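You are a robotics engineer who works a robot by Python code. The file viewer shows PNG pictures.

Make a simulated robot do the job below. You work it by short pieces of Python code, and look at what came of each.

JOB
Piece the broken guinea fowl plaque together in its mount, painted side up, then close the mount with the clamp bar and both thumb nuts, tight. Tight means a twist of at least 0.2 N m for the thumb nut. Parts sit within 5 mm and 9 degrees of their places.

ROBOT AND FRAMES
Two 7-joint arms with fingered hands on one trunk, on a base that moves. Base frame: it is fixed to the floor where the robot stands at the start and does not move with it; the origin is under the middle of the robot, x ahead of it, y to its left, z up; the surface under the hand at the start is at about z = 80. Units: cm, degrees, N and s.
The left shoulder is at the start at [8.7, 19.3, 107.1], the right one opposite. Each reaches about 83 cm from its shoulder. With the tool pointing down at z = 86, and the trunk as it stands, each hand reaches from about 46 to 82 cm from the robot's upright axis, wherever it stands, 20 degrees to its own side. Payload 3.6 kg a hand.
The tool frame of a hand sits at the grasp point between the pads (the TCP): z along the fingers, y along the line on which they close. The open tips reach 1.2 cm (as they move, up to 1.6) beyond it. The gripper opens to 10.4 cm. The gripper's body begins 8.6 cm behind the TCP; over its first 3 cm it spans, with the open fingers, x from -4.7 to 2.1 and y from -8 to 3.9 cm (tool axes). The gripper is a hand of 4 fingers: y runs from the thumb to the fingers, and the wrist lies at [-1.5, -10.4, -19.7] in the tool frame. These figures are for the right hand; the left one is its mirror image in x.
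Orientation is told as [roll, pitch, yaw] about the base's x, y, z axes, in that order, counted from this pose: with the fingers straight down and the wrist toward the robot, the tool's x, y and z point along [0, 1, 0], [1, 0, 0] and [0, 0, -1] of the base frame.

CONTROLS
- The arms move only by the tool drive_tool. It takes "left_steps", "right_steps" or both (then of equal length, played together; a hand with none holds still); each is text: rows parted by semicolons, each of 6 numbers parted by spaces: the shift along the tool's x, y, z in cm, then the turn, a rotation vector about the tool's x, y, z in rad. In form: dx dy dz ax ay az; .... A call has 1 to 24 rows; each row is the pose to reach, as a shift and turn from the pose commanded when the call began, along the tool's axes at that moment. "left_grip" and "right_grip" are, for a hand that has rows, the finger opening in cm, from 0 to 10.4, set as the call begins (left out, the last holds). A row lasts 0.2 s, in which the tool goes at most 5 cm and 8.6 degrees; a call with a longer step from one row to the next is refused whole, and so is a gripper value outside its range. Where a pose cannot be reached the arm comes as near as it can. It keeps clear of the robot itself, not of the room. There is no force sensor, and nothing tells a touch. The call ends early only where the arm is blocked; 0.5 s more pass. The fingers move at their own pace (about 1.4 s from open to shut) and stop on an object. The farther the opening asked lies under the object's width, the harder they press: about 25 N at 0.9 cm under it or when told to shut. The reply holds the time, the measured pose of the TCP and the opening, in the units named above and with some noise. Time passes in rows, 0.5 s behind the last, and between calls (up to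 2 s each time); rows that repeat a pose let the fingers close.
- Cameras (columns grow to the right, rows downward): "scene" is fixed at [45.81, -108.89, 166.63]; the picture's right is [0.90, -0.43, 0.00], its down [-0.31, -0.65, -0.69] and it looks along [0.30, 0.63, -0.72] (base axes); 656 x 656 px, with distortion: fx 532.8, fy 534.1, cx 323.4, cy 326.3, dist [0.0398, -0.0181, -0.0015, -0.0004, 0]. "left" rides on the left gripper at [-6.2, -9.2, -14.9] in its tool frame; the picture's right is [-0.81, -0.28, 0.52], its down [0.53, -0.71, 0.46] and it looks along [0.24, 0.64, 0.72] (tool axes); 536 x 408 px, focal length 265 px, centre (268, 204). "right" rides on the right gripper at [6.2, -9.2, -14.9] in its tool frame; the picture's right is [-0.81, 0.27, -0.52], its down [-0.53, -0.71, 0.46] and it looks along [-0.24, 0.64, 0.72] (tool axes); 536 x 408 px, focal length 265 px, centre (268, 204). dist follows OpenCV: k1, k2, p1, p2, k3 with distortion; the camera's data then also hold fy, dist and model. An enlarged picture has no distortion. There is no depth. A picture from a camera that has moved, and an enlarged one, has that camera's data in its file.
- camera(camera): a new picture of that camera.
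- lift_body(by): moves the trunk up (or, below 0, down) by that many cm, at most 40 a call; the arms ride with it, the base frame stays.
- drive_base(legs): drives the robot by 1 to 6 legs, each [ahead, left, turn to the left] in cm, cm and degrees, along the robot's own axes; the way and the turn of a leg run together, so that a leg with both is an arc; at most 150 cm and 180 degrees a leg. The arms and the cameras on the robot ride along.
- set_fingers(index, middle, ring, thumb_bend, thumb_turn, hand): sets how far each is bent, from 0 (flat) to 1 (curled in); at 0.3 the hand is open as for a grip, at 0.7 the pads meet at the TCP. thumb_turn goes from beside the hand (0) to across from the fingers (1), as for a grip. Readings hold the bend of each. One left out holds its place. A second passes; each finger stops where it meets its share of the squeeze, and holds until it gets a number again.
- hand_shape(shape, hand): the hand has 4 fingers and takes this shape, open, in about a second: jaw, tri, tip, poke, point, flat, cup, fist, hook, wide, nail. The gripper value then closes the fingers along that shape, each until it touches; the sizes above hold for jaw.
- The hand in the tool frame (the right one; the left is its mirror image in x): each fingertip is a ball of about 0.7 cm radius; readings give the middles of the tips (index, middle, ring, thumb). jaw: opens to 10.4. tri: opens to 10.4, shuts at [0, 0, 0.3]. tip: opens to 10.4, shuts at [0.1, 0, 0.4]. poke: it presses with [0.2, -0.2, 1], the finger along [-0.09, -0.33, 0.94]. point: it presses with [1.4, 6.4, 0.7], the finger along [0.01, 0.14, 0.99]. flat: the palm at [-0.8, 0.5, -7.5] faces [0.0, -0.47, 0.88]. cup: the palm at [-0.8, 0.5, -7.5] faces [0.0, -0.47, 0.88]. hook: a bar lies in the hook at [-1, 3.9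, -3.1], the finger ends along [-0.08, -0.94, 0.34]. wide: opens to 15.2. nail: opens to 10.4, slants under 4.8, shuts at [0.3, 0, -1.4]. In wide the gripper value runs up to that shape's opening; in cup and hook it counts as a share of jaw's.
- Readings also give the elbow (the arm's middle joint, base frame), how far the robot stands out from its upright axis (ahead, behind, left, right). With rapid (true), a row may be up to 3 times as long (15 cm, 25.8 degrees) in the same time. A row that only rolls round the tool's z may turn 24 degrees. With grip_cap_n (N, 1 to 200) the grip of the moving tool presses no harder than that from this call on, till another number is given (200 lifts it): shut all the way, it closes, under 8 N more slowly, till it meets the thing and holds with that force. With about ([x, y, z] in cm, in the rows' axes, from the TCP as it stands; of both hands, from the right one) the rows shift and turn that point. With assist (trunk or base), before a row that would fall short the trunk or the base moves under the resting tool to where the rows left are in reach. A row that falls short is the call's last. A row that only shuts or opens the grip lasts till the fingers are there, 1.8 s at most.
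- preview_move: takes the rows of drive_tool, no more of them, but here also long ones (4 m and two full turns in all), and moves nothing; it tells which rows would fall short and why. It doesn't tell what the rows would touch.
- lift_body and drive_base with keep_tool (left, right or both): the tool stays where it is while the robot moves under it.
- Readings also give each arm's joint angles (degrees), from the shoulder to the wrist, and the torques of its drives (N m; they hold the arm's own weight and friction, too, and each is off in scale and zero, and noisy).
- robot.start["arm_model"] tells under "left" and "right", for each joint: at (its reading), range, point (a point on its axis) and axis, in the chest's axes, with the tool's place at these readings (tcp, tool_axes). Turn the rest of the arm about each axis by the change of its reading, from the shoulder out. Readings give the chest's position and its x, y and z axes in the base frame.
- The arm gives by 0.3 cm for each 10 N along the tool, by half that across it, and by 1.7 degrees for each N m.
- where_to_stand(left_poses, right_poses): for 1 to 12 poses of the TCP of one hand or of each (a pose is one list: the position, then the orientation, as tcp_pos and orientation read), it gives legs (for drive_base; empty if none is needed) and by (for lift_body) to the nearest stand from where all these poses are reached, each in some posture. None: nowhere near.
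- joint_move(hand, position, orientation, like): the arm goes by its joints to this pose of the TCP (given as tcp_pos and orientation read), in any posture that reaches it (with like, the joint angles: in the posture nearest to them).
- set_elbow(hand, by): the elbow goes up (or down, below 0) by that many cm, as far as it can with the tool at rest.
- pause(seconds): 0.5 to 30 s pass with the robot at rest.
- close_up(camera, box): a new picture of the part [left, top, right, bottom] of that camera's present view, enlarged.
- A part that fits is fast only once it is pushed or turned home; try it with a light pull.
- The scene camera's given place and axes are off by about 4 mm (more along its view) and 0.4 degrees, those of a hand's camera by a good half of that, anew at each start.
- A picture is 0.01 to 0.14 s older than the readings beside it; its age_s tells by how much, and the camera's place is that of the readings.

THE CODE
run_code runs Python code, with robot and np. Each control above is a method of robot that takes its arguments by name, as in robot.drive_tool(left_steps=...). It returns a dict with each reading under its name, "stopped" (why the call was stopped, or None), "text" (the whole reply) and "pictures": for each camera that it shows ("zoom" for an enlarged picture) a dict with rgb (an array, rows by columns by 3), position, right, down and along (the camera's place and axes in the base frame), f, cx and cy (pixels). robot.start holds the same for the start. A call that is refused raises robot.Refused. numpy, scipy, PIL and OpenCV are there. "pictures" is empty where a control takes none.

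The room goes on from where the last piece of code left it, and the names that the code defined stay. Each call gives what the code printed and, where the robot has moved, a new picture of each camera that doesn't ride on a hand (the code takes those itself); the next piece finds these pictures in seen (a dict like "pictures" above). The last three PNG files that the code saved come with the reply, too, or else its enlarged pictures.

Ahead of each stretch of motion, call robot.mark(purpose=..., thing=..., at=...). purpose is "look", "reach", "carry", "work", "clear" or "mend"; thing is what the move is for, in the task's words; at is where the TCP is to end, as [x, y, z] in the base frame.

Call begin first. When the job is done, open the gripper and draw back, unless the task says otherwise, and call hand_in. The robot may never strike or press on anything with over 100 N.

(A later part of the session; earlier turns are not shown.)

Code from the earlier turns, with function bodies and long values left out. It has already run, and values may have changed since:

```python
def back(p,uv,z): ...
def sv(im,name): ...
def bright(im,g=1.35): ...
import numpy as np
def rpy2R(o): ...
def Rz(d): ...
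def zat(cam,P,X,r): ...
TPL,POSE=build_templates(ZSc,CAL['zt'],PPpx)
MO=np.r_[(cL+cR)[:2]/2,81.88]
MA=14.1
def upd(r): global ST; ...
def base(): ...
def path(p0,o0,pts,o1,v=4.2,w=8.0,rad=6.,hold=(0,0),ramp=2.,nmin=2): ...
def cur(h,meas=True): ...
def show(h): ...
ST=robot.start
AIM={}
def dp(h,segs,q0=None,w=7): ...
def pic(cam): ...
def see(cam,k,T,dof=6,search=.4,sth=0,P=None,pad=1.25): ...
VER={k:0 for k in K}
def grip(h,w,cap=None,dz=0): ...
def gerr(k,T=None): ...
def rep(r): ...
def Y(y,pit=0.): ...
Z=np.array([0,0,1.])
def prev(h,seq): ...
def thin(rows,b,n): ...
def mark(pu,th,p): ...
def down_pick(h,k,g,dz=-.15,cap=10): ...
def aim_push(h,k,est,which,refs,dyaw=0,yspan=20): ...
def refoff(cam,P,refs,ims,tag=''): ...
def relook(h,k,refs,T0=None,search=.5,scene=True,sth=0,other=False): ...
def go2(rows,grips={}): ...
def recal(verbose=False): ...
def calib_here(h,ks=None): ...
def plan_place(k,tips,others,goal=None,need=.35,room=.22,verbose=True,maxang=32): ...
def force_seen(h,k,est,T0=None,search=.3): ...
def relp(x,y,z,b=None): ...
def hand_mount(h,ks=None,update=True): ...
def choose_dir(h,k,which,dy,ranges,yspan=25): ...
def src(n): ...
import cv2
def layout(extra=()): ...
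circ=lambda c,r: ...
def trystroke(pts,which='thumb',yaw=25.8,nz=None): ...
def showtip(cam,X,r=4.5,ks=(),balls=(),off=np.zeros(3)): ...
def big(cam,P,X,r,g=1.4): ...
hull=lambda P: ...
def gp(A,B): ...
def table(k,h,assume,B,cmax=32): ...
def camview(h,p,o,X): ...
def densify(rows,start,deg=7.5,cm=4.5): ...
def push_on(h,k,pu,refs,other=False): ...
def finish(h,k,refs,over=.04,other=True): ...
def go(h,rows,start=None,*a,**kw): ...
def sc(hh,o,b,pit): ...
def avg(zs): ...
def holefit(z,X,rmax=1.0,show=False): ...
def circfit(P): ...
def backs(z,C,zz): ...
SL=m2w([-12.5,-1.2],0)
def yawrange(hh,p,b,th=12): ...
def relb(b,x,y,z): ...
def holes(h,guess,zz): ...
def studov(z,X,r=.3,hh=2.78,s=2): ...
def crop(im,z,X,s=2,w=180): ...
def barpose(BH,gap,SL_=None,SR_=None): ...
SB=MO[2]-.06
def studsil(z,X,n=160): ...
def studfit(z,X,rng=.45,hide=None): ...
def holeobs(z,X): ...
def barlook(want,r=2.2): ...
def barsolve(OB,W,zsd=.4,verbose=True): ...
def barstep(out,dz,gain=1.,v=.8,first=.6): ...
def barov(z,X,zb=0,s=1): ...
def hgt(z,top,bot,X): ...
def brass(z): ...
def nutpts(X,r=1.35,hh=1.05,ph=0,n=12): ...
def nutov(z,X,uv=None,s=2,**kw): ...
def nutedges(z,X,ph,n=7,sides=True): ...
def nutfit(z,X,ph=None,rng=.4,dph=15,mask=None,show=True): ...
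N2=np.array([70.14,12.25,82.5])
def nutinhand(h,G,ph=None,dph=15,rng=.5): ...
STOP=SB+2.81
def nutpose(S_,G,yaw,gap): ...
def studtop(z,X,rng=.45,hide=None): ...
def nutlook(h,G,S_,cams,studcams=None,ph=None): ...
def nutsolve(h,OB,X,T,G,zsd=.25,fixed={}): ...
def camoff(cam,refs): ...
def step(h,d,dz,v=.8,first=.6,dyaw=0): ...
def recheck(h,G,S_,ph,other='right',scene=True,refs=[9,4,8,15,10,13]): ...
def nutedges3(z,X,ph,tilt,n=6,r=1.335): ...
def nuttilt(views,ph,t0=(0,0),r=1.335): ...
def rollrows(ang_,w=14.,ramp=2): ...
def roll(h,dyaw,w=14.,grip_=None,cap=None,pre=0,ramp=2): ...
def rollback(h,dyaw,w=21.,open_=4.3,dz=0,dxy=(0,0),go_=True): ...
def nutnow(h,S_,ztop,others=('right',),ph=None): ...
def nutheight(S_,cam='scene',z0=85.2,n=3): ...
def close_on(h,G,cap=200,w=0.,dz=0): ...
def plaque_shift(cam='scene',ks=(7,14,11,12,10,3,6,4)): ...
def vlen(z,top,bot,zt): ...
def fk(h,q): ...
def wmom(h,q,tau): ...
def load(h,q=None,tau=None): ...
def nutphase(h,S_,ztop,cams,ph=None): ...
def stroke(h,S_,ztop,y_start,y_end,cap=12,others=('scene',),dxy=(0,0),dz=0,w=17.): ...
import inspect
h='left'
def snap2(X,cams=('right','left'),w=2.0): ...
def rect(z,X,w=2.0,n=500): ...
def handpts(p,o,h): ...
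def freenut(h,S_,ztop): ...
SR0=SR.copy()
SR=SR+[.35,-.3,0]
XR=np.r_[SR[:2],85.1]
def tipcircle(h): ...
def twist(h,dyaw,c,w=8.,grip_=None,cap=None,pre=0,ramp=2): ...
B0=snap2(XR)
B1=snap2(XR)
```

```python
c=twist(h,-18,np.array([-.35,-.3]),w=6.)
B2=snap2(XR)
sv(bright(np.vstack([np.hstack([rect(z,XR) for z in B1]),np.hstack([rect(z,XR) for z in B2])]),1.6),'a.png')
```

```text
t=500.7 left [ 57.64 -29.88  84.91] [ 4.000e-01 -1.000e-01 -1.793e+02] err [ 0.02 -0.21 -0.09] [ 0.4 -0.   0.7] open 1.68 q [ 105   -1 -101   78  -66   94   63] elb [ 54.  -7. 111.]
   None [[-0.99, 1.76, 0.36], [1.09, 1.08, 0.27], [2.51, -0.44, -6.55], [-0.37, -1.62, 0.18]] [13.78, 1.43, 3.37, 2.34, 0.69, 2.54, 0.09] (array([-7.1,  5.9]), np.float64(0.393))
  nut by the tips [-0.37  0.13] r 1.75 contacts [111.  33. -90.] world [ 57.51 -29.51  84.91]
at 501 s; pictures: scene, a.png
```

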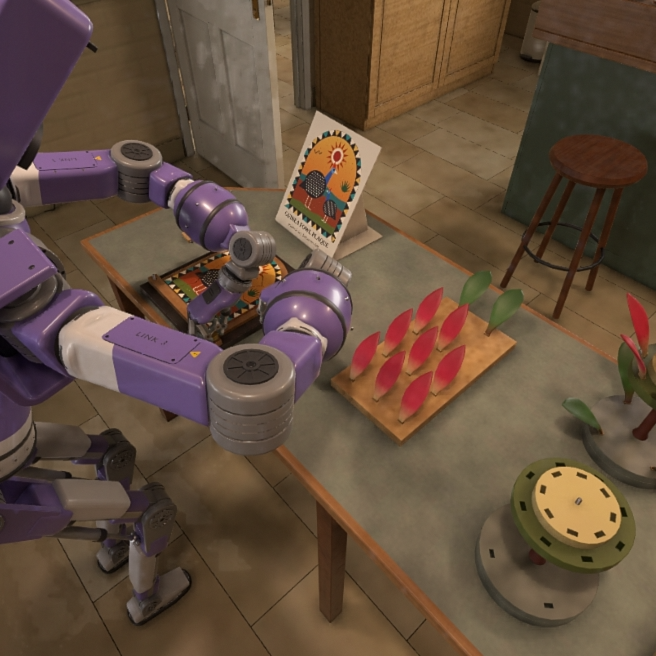

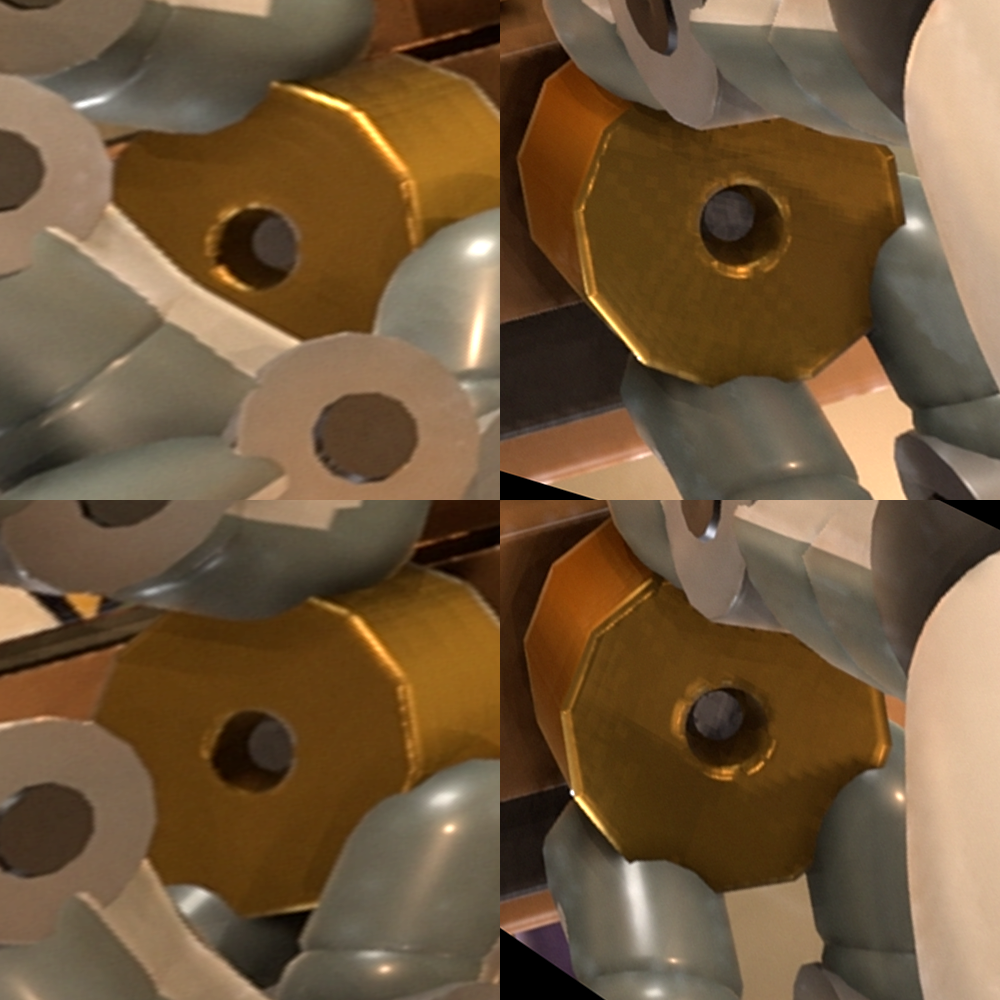

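```python
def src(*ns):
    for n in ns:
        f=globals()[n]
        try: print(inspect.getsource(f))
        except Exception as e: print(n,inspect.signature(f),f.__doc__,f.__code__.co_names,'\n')
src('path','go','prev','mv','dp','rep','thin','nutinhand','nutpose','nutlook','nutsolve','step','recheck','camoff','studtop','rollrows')
```

```text
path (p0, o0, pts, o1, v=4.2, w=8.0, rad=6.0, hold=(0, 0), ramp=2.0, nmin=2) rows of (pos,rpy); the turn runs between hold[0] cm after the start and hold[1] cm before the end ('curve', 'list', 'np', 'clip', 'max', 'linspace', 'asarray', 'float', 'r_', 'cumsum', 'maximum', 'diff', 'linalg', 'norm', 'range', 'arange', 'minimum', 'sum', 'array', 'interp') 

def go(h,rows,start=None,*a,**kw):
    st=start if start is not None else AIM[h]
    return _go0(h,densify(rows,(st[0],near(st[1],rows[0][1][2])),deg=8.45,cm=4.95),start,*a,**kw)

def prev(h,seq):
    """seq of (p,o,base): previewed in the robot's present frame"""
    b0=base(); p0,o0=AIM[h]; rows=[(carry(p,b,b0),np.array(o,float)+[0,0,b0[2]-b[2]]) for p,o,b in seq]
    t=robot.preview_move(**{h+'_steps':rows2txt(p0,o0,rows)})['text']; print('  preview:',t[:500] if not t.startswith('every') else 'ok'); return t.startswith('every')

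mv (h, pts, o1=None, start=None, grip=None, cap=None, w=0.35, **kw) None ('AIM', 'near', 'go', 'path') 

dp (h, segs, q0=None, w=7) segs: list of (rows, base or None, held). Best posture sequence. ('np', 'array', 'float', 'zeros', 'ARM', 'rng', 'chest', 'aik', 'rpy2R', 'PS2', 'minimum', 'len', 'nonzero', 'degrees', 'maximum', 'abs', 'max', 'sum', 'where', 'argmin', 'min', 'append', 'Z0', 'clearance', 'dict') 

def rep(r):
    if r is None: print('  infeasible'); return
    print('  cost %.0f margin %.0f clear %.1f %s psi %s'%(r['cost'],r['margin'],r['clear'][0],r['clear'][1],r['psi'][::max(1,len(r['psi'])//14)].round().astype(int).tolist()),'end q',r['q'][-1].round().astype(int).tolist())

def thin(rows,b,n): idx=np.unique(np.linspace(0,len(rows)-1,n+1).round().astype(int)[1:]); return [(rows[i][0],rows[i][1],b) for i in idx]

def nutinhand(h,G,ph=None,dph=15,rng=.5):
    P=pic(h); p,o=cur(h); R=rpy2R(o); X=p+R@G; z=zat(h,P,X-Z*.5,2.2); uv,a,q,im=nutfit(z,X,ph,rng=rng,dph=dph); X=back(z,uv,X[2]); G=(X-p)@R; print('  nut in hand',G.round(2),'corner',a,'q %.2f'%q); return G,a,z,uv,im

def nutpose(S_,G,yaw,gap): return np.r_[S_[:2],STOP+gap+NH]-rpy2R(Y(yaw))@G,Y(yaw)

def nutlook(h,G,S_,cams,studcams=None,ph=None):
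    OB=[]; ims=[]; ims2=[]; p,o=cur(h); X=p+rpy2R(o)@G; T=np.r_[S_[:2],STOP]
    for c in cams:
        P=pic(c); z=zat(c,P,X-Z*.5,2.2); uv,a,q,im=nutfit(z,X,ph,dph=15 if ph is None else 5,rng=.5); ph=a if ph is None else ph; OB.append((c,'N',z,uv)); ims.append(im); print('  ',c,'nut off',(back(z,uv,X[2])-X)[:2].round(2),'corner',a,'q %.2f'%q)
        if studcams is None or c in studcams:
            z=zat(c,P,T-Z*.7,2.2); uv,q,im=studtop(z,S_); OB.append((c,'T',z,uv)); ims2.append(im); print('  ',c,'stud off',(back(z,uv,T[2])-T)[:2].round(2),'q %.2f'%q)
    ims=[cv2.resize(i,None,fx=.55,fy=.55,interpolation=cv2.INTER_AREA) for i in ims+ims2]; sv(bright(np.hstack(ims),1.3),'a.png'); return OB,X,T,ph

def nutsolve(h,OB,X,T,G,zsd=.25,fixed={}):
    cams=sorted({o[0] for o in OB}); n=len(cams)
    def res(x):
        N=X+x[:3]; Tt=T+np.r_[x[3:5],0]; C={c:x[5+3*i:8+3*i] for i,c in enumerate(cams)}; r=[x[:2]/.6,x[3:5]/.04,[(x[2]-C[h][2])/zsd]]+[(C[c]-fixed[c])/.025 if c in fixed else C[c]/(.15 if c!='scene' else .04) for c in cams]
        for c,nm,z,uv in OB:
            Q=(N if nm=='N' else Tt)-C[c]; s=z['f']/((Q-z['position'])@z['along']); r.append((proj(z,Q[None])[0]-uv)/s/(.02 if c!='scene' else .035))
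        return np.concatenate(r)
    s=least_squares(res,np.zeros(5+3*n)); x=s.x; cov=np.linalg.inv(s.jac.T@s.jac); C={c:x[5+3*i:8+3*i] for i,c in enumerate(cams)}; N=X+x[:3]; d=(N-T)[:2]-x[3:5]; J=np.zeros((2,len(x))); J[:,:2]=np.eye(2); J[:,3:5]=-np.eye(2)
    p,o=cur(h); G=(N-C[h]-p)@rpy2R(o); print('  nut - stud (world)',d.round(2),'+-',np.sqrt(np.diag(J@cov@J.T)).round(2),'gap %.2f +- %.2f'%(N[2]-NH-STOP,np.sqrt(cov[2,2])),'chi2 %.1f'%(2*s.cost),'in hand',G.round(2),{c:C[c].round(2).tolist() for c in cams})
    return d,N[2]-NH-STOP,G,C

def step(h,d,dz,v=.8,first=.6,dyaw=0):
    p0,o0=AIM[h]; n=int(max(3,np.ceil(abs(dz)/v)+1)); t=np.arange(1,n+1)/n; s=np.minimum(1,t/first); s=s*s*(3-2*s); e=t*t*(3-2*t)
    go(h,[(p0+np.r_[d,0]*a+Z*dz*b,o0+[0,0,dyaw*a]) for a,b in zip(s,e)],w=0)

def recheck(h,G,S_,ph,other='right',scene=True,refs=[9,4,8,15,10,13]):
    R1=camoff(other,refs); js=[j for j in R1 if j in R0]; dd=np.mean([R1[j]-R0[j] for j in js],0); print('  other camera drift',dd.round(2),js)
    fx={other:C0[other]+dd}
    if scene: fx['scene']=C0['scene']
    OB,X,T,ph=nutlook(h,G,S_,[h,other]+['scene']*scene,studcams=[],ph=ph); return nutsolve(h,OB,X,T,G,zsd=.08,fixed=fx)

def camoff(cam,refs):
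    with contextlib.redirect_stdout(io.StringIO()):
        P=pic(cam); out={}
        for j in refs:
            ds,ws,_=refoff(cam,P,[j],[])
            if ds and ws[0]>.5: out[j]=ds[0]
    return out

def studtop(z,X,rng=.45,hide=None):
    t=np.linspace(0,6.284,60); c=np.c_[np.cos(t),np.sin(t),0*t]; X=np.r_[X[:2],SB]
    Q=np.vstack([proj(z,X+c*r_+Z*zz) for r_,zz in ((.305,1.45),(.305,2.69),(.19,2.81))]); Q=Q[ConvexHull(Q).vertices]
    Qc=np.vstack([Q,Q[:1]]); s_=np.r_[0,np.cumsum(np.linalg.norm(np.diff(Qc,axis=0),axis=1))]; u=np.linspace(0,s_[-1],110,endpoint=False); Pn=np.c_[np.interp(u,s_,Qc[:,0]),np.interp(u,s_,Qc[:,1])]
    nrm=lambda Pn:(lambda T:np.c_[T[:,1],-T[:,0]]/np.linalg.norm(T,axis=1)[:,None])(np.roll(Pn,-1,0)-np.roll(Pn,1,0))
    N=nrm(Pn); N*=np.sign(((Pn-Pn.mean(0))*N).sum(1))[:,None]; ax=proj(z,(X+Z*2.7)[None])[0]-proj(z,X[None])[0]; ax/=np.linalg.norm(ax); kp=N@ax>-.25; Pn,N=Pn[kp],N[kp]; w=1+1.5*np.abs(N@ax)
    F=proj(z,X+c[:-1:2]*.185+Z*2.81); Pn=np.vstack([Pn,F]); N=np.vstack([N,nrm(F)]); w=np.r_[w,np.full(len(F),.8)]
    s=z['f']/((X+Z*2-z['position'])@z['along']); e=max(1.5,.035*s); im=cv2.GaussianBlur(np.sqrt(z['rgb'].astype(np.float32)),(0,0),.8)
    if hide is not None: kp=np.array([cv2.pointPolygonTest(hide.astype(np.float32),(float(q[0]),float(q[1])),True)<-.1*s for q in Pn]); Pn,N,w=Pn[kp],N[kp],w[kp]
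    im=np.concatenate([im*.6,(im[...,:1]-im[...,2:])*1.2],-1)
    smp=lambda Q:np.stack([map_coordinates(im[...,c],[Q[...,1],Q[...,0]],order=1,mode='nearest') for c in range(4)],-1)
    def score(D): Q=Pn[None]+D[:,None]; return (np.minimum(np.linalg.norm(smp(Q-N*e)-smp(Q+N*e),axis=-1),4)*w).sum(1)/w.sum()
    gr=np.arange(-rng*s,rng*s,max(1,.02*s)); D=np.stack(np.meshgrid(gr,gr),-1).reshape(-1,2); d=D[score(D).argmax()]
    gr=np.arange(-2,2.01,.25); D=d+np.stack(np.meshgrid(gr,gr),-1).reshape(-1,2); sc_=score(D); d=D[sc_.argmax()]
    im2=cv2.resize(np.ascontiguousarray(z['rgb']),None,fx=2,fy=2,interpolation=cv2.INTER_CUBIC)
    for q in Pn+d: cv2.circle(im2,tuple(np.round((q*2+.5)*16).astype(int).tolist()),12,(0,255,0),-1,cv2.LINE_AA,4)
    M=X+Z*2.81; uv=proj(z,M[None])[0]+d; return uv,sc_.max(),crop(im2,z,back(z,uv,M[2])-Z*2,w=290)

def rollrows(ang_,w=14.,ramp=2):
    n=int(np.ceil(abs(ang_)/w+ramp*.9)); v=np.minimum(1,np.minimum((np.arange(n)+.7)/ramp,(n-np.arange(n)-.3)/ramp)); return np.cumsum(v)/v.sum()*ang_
at 501 s; pictures: none, as the robot has not moved
```

```python
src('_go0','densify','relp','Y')
print(N2, globals().get('N1'), base(), AIM['left'])
p0,o0=AIM[h]; b=base()
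H2=np.r_[N2[:2],N2[2]+4.0]
rows=path(p0,o0,[p0+Z*7,np.r_[N2[:2],92.],H2],Y(-66.5),hold=(3.5,3),rad=5.)
print(len(rows)); 
r=dp(h,[(rows,None,None)]); rep(r)
prev(h,thin(rows,b,12)+[(np.r_[N2[:2],N2[2]-.17],Y(-66.5),b),(np.r_[N2[:2],91],Y(-66.5),b),(np.r_[SL[:2],90],Y(-60),b),(np.r_[SL[:2],85],Y(-60),b),(np.r_[SL[:2],85],Y(-140),b),(np.r_[SL[:2],85],Y(-220),b)])
Ps=pic('scene'); z=zat('scene',Ps,N2,8); sv(z['rgb'],'a.png')
```

```text
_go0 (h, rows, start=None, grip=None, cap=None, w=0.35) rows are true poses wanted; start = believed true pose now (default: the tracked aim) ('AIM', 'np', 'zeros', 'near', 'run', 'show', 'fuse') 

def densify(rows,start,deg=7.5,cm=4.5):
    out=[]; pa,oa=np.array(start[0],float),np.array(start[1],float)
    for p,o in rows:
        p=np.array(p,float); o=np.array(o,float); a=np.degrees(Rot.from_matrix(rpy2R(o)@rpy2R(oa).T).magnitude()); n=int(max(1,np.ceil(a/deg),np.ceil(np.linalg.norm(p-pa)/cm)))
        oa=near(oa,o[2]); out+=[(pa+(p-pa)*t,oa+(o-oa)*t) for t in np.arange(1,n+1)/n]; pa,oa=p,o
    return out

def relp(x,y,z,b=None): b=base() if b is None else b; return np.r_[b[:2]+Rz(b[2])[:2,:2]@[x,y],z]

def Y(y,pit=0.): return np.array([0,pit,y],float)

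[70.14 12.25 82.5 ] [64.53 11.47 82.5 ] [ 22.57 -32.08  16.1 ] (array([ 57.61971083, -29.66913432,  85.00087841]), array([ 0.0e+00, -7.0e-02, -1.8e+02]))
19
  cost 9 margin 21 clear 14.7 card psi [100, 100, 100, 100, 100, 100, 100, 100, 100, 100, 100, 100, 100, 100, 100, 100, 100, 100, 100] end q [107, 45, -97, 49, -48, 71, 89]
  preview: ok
at 501 s; pictures: scene, a.png
```

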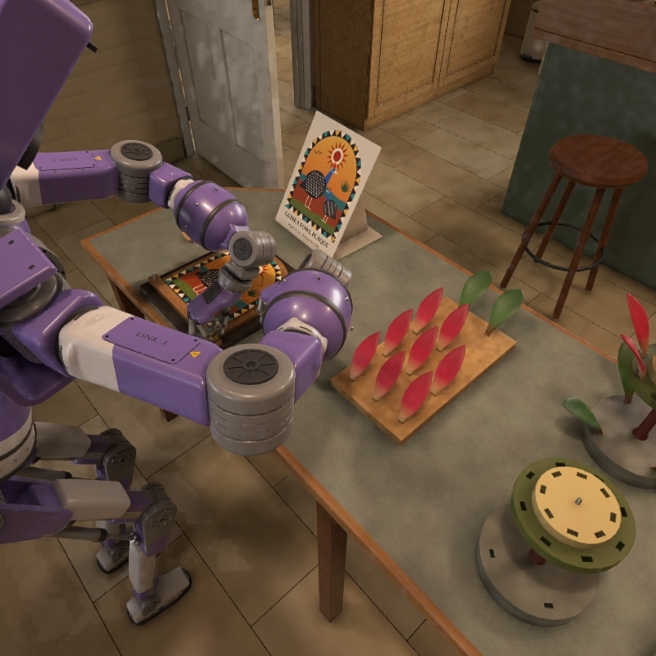

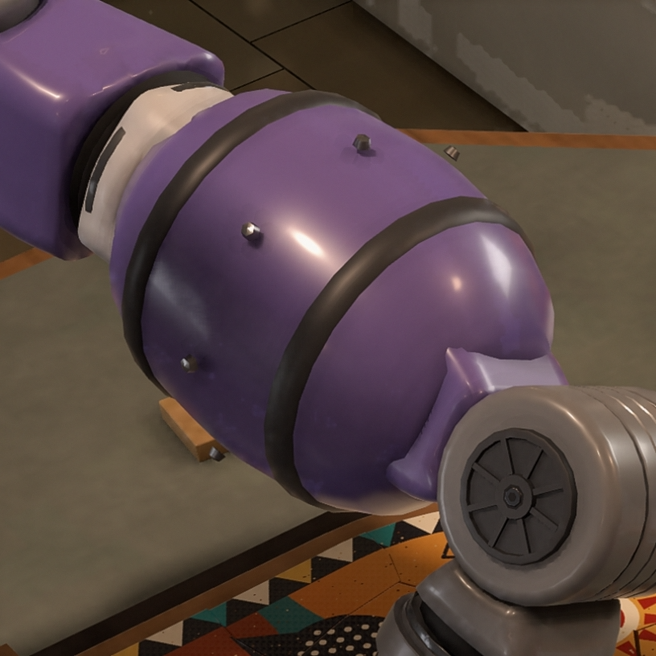

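```python
mark('clear','thumb nut',AIM[h][0]+Z*6); grip(h,4.4); print(load(h))
a1,G,W,im=freenut(h,SR,85.1); NUT1=dict(corner=a1,W=W); nutheight(SR+[.05,0,0],'right',85.1)
p0,o0=AIM[h]; rows=path(p0,o0,[p0+Z*7,np.r_[N2[:2],92.],H2],Y(-66.5),hold=(3.5,3),rad=5.)
mark('reach','thumb nut',np.r_[N2[:2],N2[2]-.17]); go(h,rows,w=0)
a,G,W,im=freenut(h,N2,N2[2]); Ps=pic('scene'); z=zat('scene',Ps,N2-Z*.5,2.4); uv,a_,q,im2=nutfit(z,N2,None,rng=.5); print(back(z,uv,N2[2]).round(2),a_,q)
sv(bright(np.hstack([im,im2]),1.3),'a.png')
```

```text
t=502.1 left [ 57.5  -29.51  84.92] [-1.000e-01 -1.000e-01 -1.802e+02] err [-0.12  0.16 -0.08] [-0.1 -0.  -0.2] open 4.4 q [ 106   -1 -101   78  -66   94   63] elb [ 54.  -7. 111.]
[[-0.92, 2.94, 0.44], [0.9, 2.94, 0.45], [2.5, -0.69, -5.7], [-0.06, -2.98, 0.3]]
(array([ 0.4, -0.1]), np.float64(0.037))
  free nut: corner -9.0 q 1.69 in hand [-0.16 -0.11 -0.18] world [ 57.61 -29.35  85.1 ]
  right: nut top z 84.92 (miss 5.9 px, hole r 0.31 sd 0.015)
t=506.6 left [69.97 12.24 86.58] [  0.    0.  -66.4] err [-0.17 -0.01  0.08] [0.  0.  0.1] open 4.41 q [104  45 -90  50 -53  72  92] elb [ 40.  14. 113.]
  free nut: corner 7.5 q 1.82 in hand [0.13 0.11 4.08] world [70.13 12.19 82.5 ]
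[70.07 12.23 82.5 ] 4.5 1.7243019
at 507 s; pictures: scene, a.png
```

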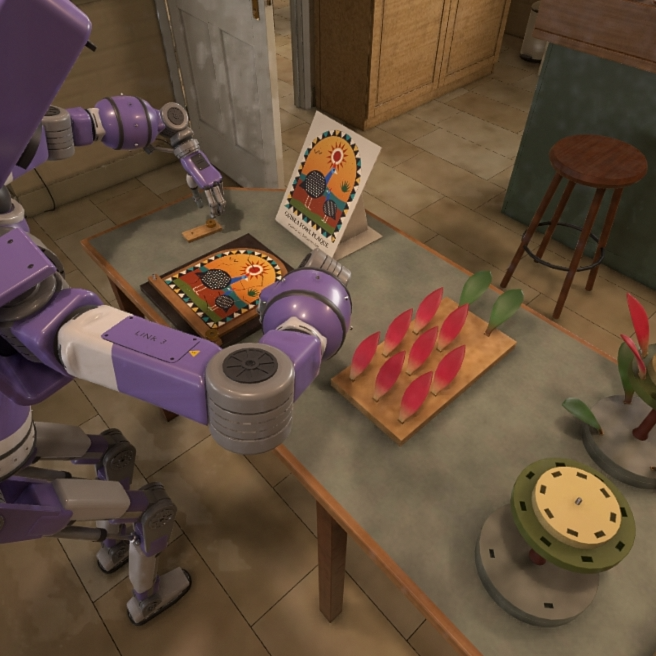

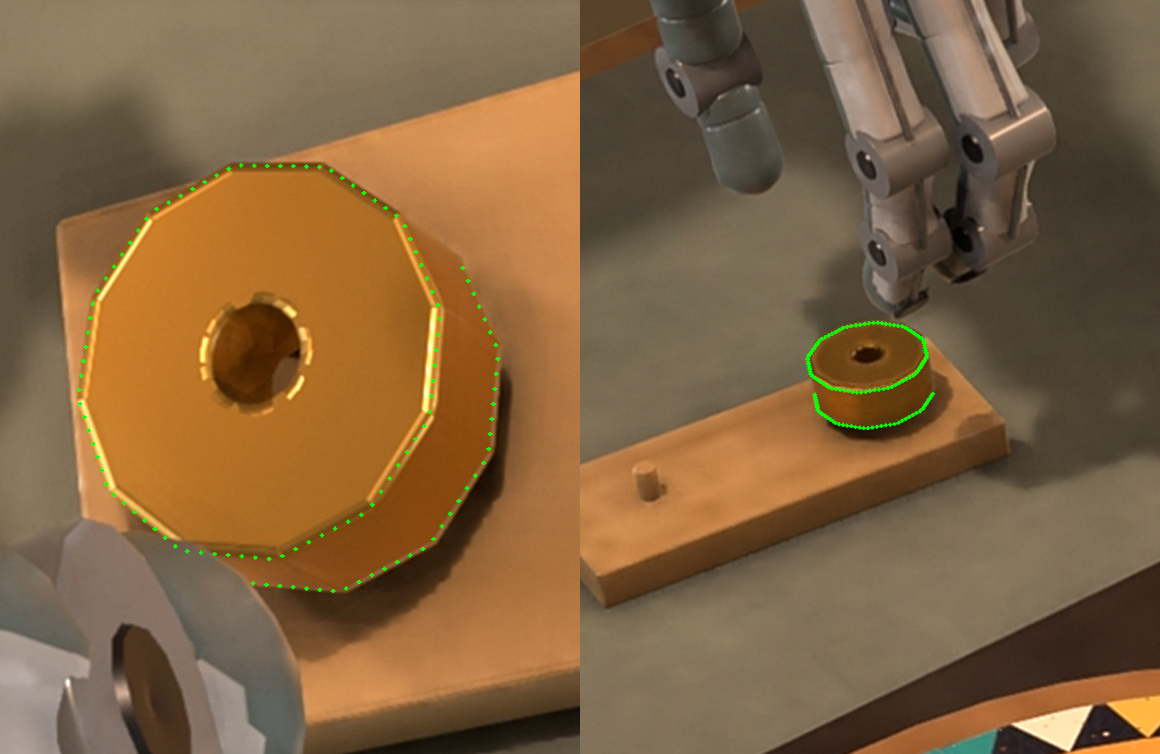

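```python
plaque_shift(ks=tuple(POSE.keys()))
print(SL,SB,STOP)
ims=[]
for c in ('scene','right','left'):
    try:
        P=pic(c); T=np.r_[SL[:2],STOP]; z=zat(c,P,T-Z*.7,2.2); uv,q,im=studtop(z,SL,rng=.7); print(c,back(z,uv,STOP).round(2),'q %.2f'%q); ims.append(im)
    except Exception as e: print(c,e)
sv(bright(np.hstack(ims),1.4),'a.png')
```

```text
scene {1: [0.17, -0.36, 0.96], 2: [0.09, -0.25, 0.87], 3: [0.2, -0.15, 0.76], 4: [0.3, -0.19, 1.01], 5: [0.09, -0.37, 0.78], 6: [0.03, -0.24, 1.04], 7: [0.24, -0.07, 0.95], 8: [0.24, -0.27, 0.77], 9: [0.3, -0.25, 0.9], 10: [0.29, -0.16, 1.16], 11: [0.04, -0.15, 0.86], 12: [0.12, -0.14, 0.92], 13: [0.24, -0.32, 0.86], 14: [0.11, -0.06, 1.02], 15: [0.23, -0.21, 1.03], 16: [0.15, -0.29, 0.92], 17: [0.19, -0.2, 0.97]}
[51.00714929 -4.92303204 82.18696232] 82.12696231562661 84.93696231562662
scene [51.   -5.33 84.94] q 2.78
right [51.15 -5.97 84.94] q 2.34
left [51.01 -5.36 84.94] q 2.09
at 507 s; pictures: a.png
```

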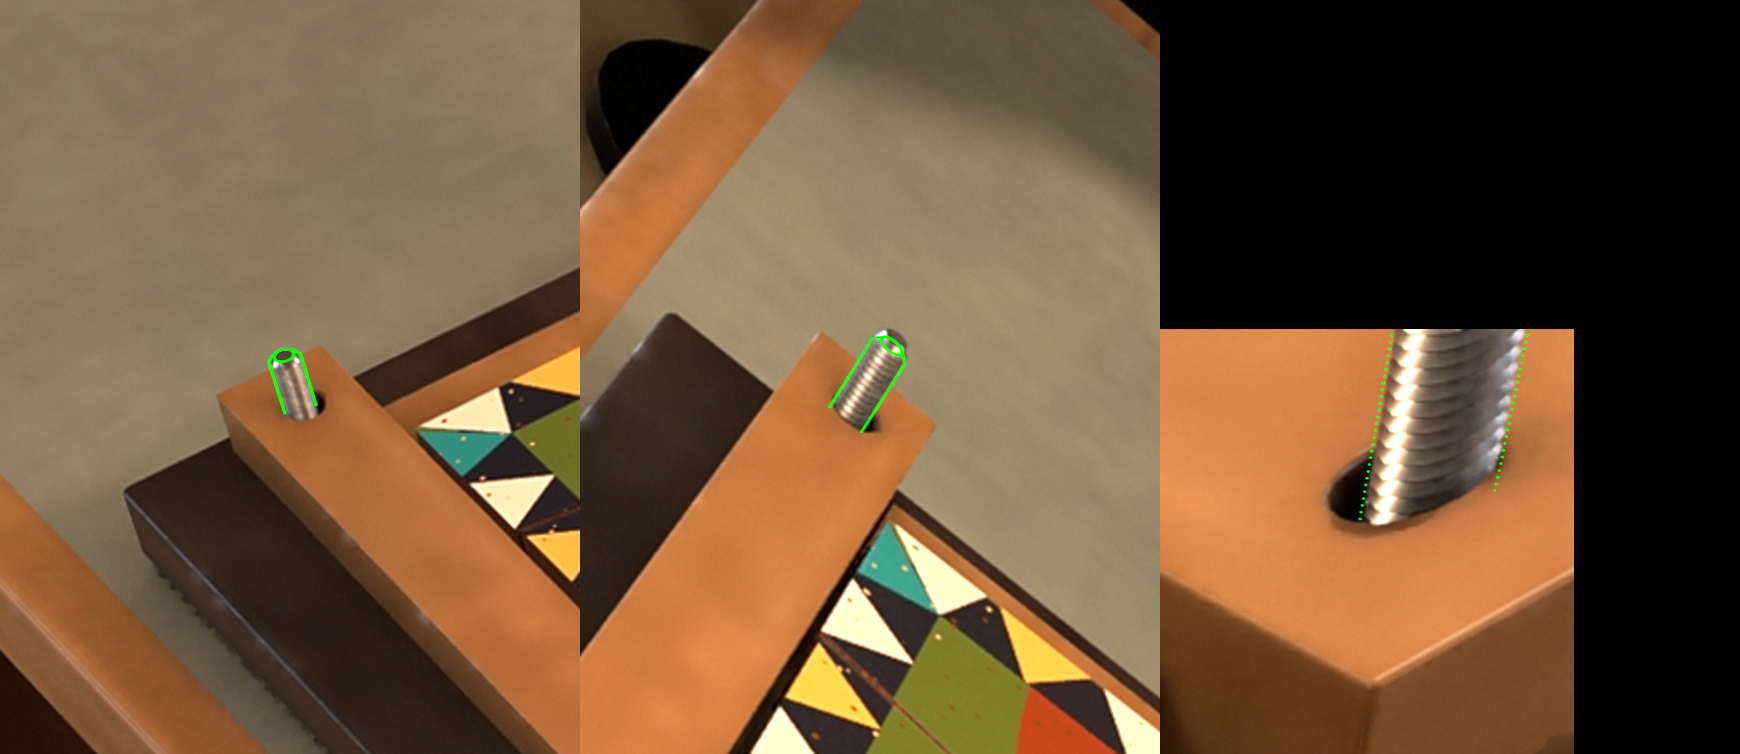

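```python
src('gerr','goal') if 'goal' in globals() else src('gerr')
def mount_shift(apply=False):
    global MO,MA,SL,SRm
    P=pic('scene'); A=[];B=[]
    for j in POSE:
        s=see('scene',j,POSE[j],P=P,search=.5,dof=3)
        if s and s['fr']>.6 and s['e']<5 and np.linalg.norm(s['T'][1]-POSE[j][1])<1.2: A.append(POSE[j][1][:2]); B.append(s['T'][1][:2])
    A=np.array(A);B=np.array(B); a,b=A.mean(0),B.mean(0); H_=(A-a).T@(B-b); th=np.degrees(np.arctan2(H_[0,1]-H_[1,0],H_[0,0]+H_[1,1])); R_=Rz(th); f=lambda p:np.r_[b+R_[:2,:2]@(np.asarray(p)[:2]-a),p[2]]
    res=np.array([f(np.r_[p,0])[:2] for p in A])-B; print('  n',len(A),'shift',(b-a).round(2),'turn %.2f'%th,'rms %.3f max %.3f'%(np.sqrt((res**2).sum(1).mean()),np.linalg.norm(res,axis=1).max()),'SL',f(SL).round(2),'SR',f(SRm).round(2))
    if apply:
        MO=f(MO); MA=MA+th; SL=f(SL); SRm=f(SRm)
        for j in POSE: POSE[j]=(R_@POSE[j][0],f(POSE[j][1])); VER[j]+=1
SRm=SR0.copy(); g0={j:gerr(j) for j in POSE}
mount_shift(True); print(max(np.abs(gerr(j)-g0[j]).max() for j in POSE))
```

```text
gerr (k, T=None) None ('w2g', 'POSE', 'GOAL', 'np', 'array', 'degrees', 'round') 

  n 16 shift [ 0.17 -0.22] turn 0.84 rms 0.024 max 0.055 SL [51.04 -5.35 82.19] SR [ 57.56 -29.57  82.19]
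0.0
at 507 s; pictures: 2810_zoom.png, 2811_zoom.png, 2812_zoom.png
```

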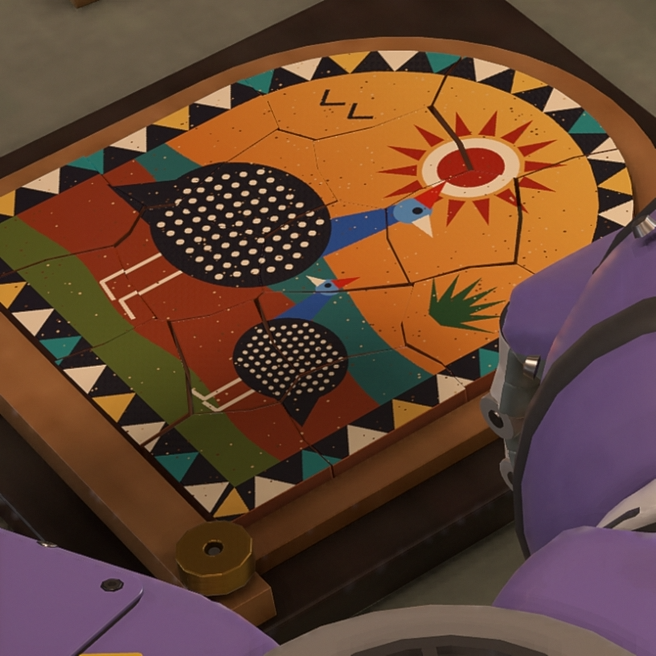

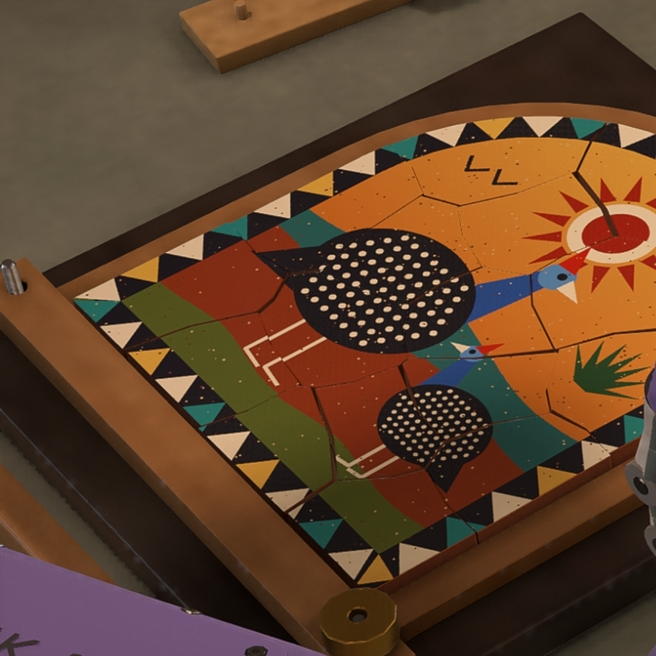

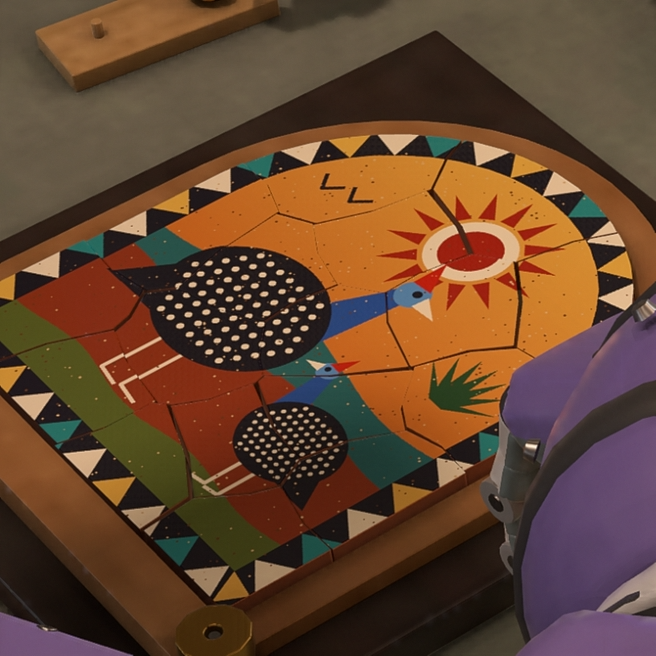

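```python
R_=rpy2R(AIM[h][1]); d=(R_@np.array([.12,.06,0]))[:2]; print(d)
mark('reach','thumb nut',np.r_[N2[:2],N2[2]-.17])
step(h,d,N2[2]-.17-.03-AIM[h][0][2],v=1.3)
a,G,W,im=freenut(h,N2,N2[2]); sv(bright(im,1.3),'a.png')
```

```text
[ 0.13397215 -0.00717372]
t=507.9 left [70.22 12.35 82.34] [  0.    0.  -66.4] err [-0.05  0.11  0.04] [0.  0.  0.1] open 4.41 q [ 99  41 -89  42 -52  71  86] elb [ 42.  12. 110.]
  free nut: corner 9.8 q 1.82 in hand [-0.05 -0.03 -0.16] world [70.16 12.35 82.5 ]
at 508 s; pictures: scene, a.png
```

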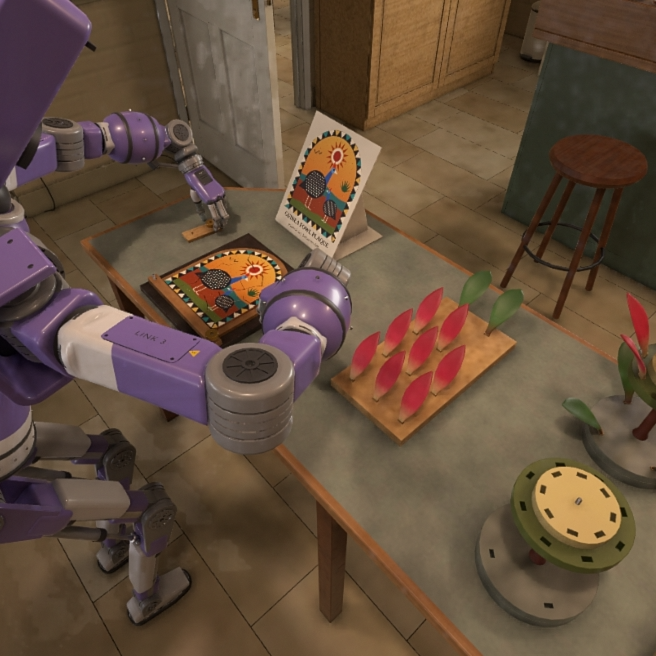

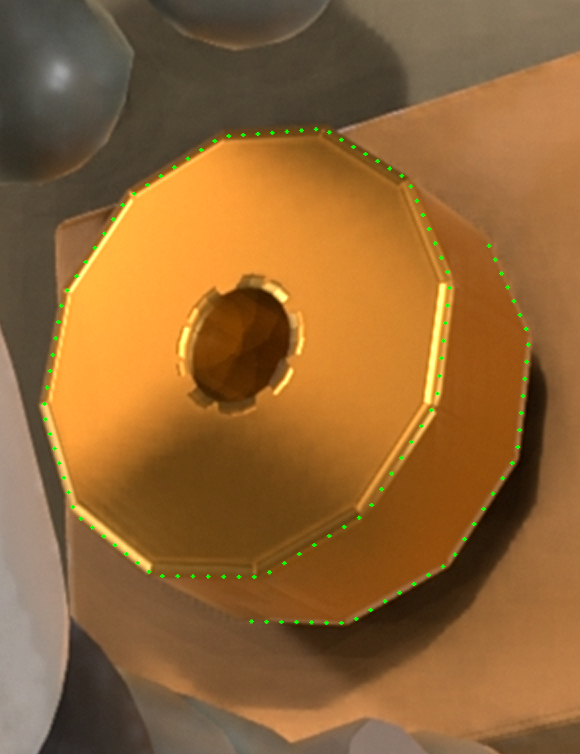

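```python
grip(h,1.5,cap=10); tipcircle(h)
G,ph,z,uv,im=nutinhand(h,np.array([0,0,-.16]),9.,8); sv(bright(im,1.3),'a.png')
```

```text
t=509.0 left [70.22 12.36 82.35] [  0.    0.  -66.4] err [-0.05  0.12  0.05] [0.  0.  0.1] open 2.25 q [ 99  41 -89  42 -52  71  86] elb [ 42.  12. 110.]
[[-0.88, 1.89, 0.4], [0.9, 1.67, 0.22], [2.46, -0.72, -6.01], [-0.07, -1.73, 0.4]]
  nut by the tips [-0.19  0.14] r 1.88 contacts [111.  54. -86.] world [70.1  12.15 82.35]
  nut in hand [-0.06  0.09 -0.16] corner 10.75 q 1.54
at 509 s; pictures: scene, a.png
```

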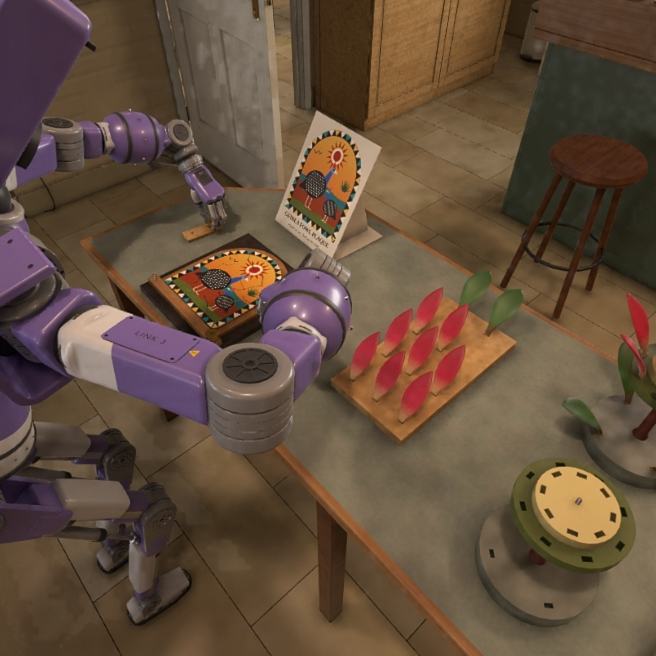

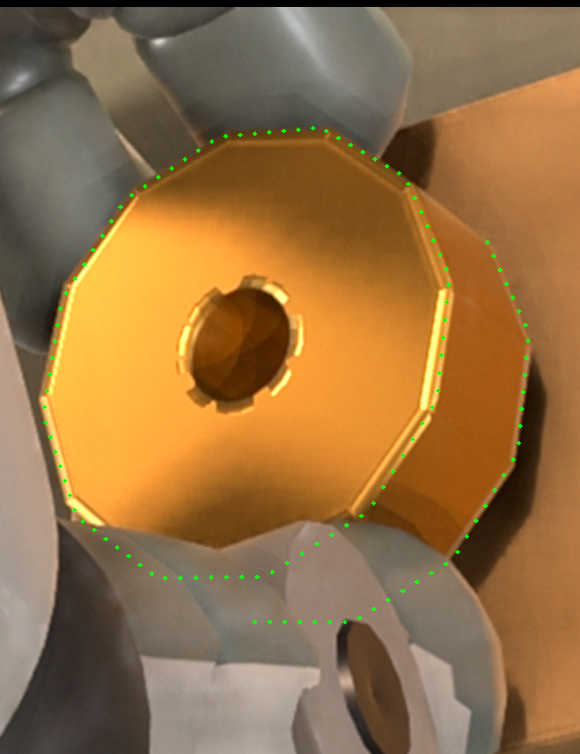

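```python
pH,oH=nutpose(SL,G,-66.5,2.4); p0,o0=AIM[h]; print(pH)
rows=path(p0,o0,[p0+Z*7.,pH],oH,v=3.2,rad=4.,ramp=3.); print(len(rows),[r[0].round(1).tolist() for r in rows[:5]])
r=dp(h,[(rows,None,None)]); rep(r); ok=prev(h,thin(rows,base(),8)+[(pH-Z*3.7,oH,base()),(pH-Z*3.7,Y(-140),base()),(pH-Z*3.7,Y(-220),base())])
if ok:
    mark('carry','thumb nut',nutpose(SL,G,-66.5,-1.13)[0]); go(h,rows,w=0); tipcircle(h)
    G,ph,z,uv,im=nutinhand(h,G,10.,8)
    OB,X,T,ph=nutlook(h,G,SL,[h,'right','scene'],ph=ph)
```

```text
[51.05900845 -5.24964119 88.77696232]
13 [[70.3, 12.2, 82.8], [70.3, 12.2, 84.4], [70.1, 12.1, 87.0], [68.5, 10.6, 89.0], [66.2, 8.5, 89.2]]
  cost 9 margin 16 clear 13.1 card psi [95, 95, 95, 95, 95, 95, 95, 95, 95, 95, 95, 95, 95] end q [94, 78, -86, 128, -81, 48, 138]
  preview: ok
t=512.1 left [50.77 -5.08 88.69] [  0.1   0.  -66.2] err [-0.29  0.17 -0.09] [0.1 0.  0.3] open 2.05 q [106  78 -99 129 -80  46 138] elb [ 24.  19. 116.]
  nut by the tips [-0.02  0.11] r 1.83 contacts [118.  62. -91.] world [50.79 -5.19 88.69]
  nut in hand [ 0.03  0.06 -0.16] corner 6.5 q 1.50
   left nut off [-0.03 -0.03] corner 5.25 q 1.52
   left stud off [0.   0.14] q 2.00
   right nut off [ 0.48 -1.07] corner 7.5 q 0.79
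   right stud off [ 0.11 -0.62] q 2.24
   scene nut off [-0.06 -0.13] corner 6.75 q 1.22
   scene stud off [-0.08 -0.19] q 2.72
at 512 s; pictures: scene, a.png
```

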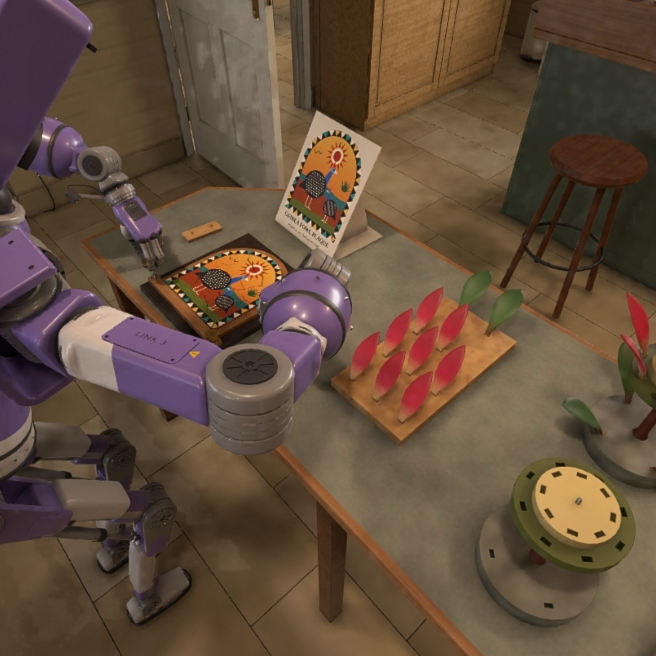

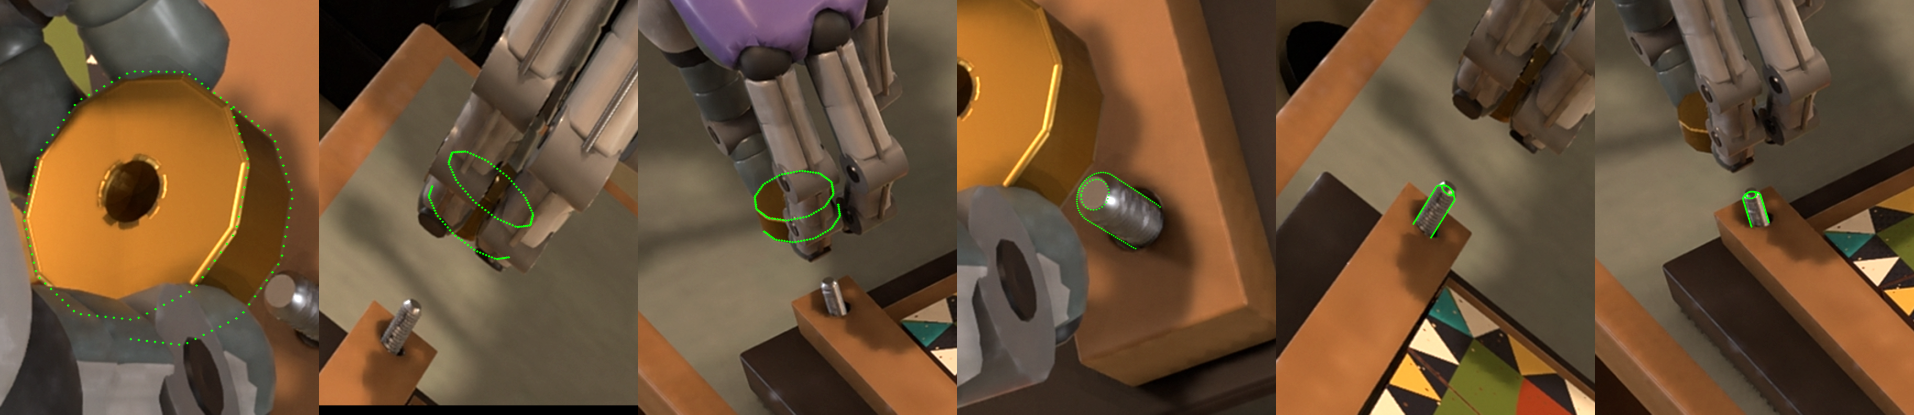

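```python
def goldmask(z,dil=5):
    hsv=cv2.cvtColor(cv2.GaussianBlur(np.ascontiguousarray(z['rgb']),(0,0),1.2),cv2.COLOR_RGB2HSV); m=((hsv[...,0]>=12)&(hsv[...,0]<=26)&(hsv[...,1]>150)).astype(np.uint8); m=cv2.morphologyEx(m,cv2.MORPH_OPEN,np.ones((3,3),np.uint8)); return cv2.dilate(m,np.ones((2*dil+1,2*dil+1),np.uint8))
def scenenut(X,ph,rng=.35):
    z=zat('scene',pic('scene'),X-Z*.5,2.2); m=goldmask(z); uv,a,q,im=nutfit(z,X,ph,dph=4,rng=rng,mask=m); print('   scene nut off',(back(z,uv,X[2])-X)[:2].round(2),a,'q %.2f'%q); return z,uv,im
ims=[]; res=[]
for i in range(2):
    OB,X,T,ph=nutlook(h,G,SL,[h,'scene'],ph=6.)
    z,uv,im=scenenut(X,ph); OB=[o for o in OB if o[:2]!=('scene','N')]+[('scene','N',z,uv)]; ims.append(im)
    res.append(nutsolve(h,OB,X,T,G,zsd=.1))
nutsolve(h,[o for o in OB if o[0]==h],X,T,G,zsd=.1)
sv(bright(np.hstack(ims+[crop(cv2.resize(np.ascontiguousarray(z['rgb']),None,fx=2,fy=2,interpolation=cv2.INTER_CUBIC),z,X-Z*2,w=290)]),1.7),'a.png')
```

```text
left nut off [-0.03 -0.03] corner 4.75 q 1.51
   left stud off [0.02 0.13] q 2.02
   scene nut off [-0.08 -0.24] corner -1.25 q 1.21
   scene stud off [-0.08 -0.19] q 2.73
   scene nut off [-0.1  -0.21] -1.0 q 0.79
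  nut - stud (world) [-0.28  0.08] +- [0.03 0.03] gap 2.34 +- 0.04 chi2 6.4 in hand [-0.01  0.08 -0.16] {'left': [-0.05, -0.14, 0.03], 'scene': [0.03, 0.03, 0.04]}
   left nut off [-0.03 -0.03] corner 4.75 q 1.51
   left stud off [0.   0.14] q 2.02
   scene nut off [-0.06 -0.13] corner 7.0 q 1.22
   scene stud off [-0.08 -0.19] q 2.72
   scene nut off [-0.11 -0.2 ] 5.75 q 0.85
  nut - stud (world) [-0.28  0.08] +- [0.03 0.03] gap 2.36 +- 0.04 chi2 6.5 in hand [-0.01  0.07 -0.17] {'left': [-0.04, -0.15, 0.04], 'scene': [0.03, 0.04, 0.05]}
  nut - stud (world) [-0.27  0.07] +- [0.09 0.06] gap 2.35 +- 0.16 chi2 0.8 in hand [-0.01  0.07 -0.16] {'left': [-0.02, -0.12, 0.03]}
at 512 s; pictures: a.png
```

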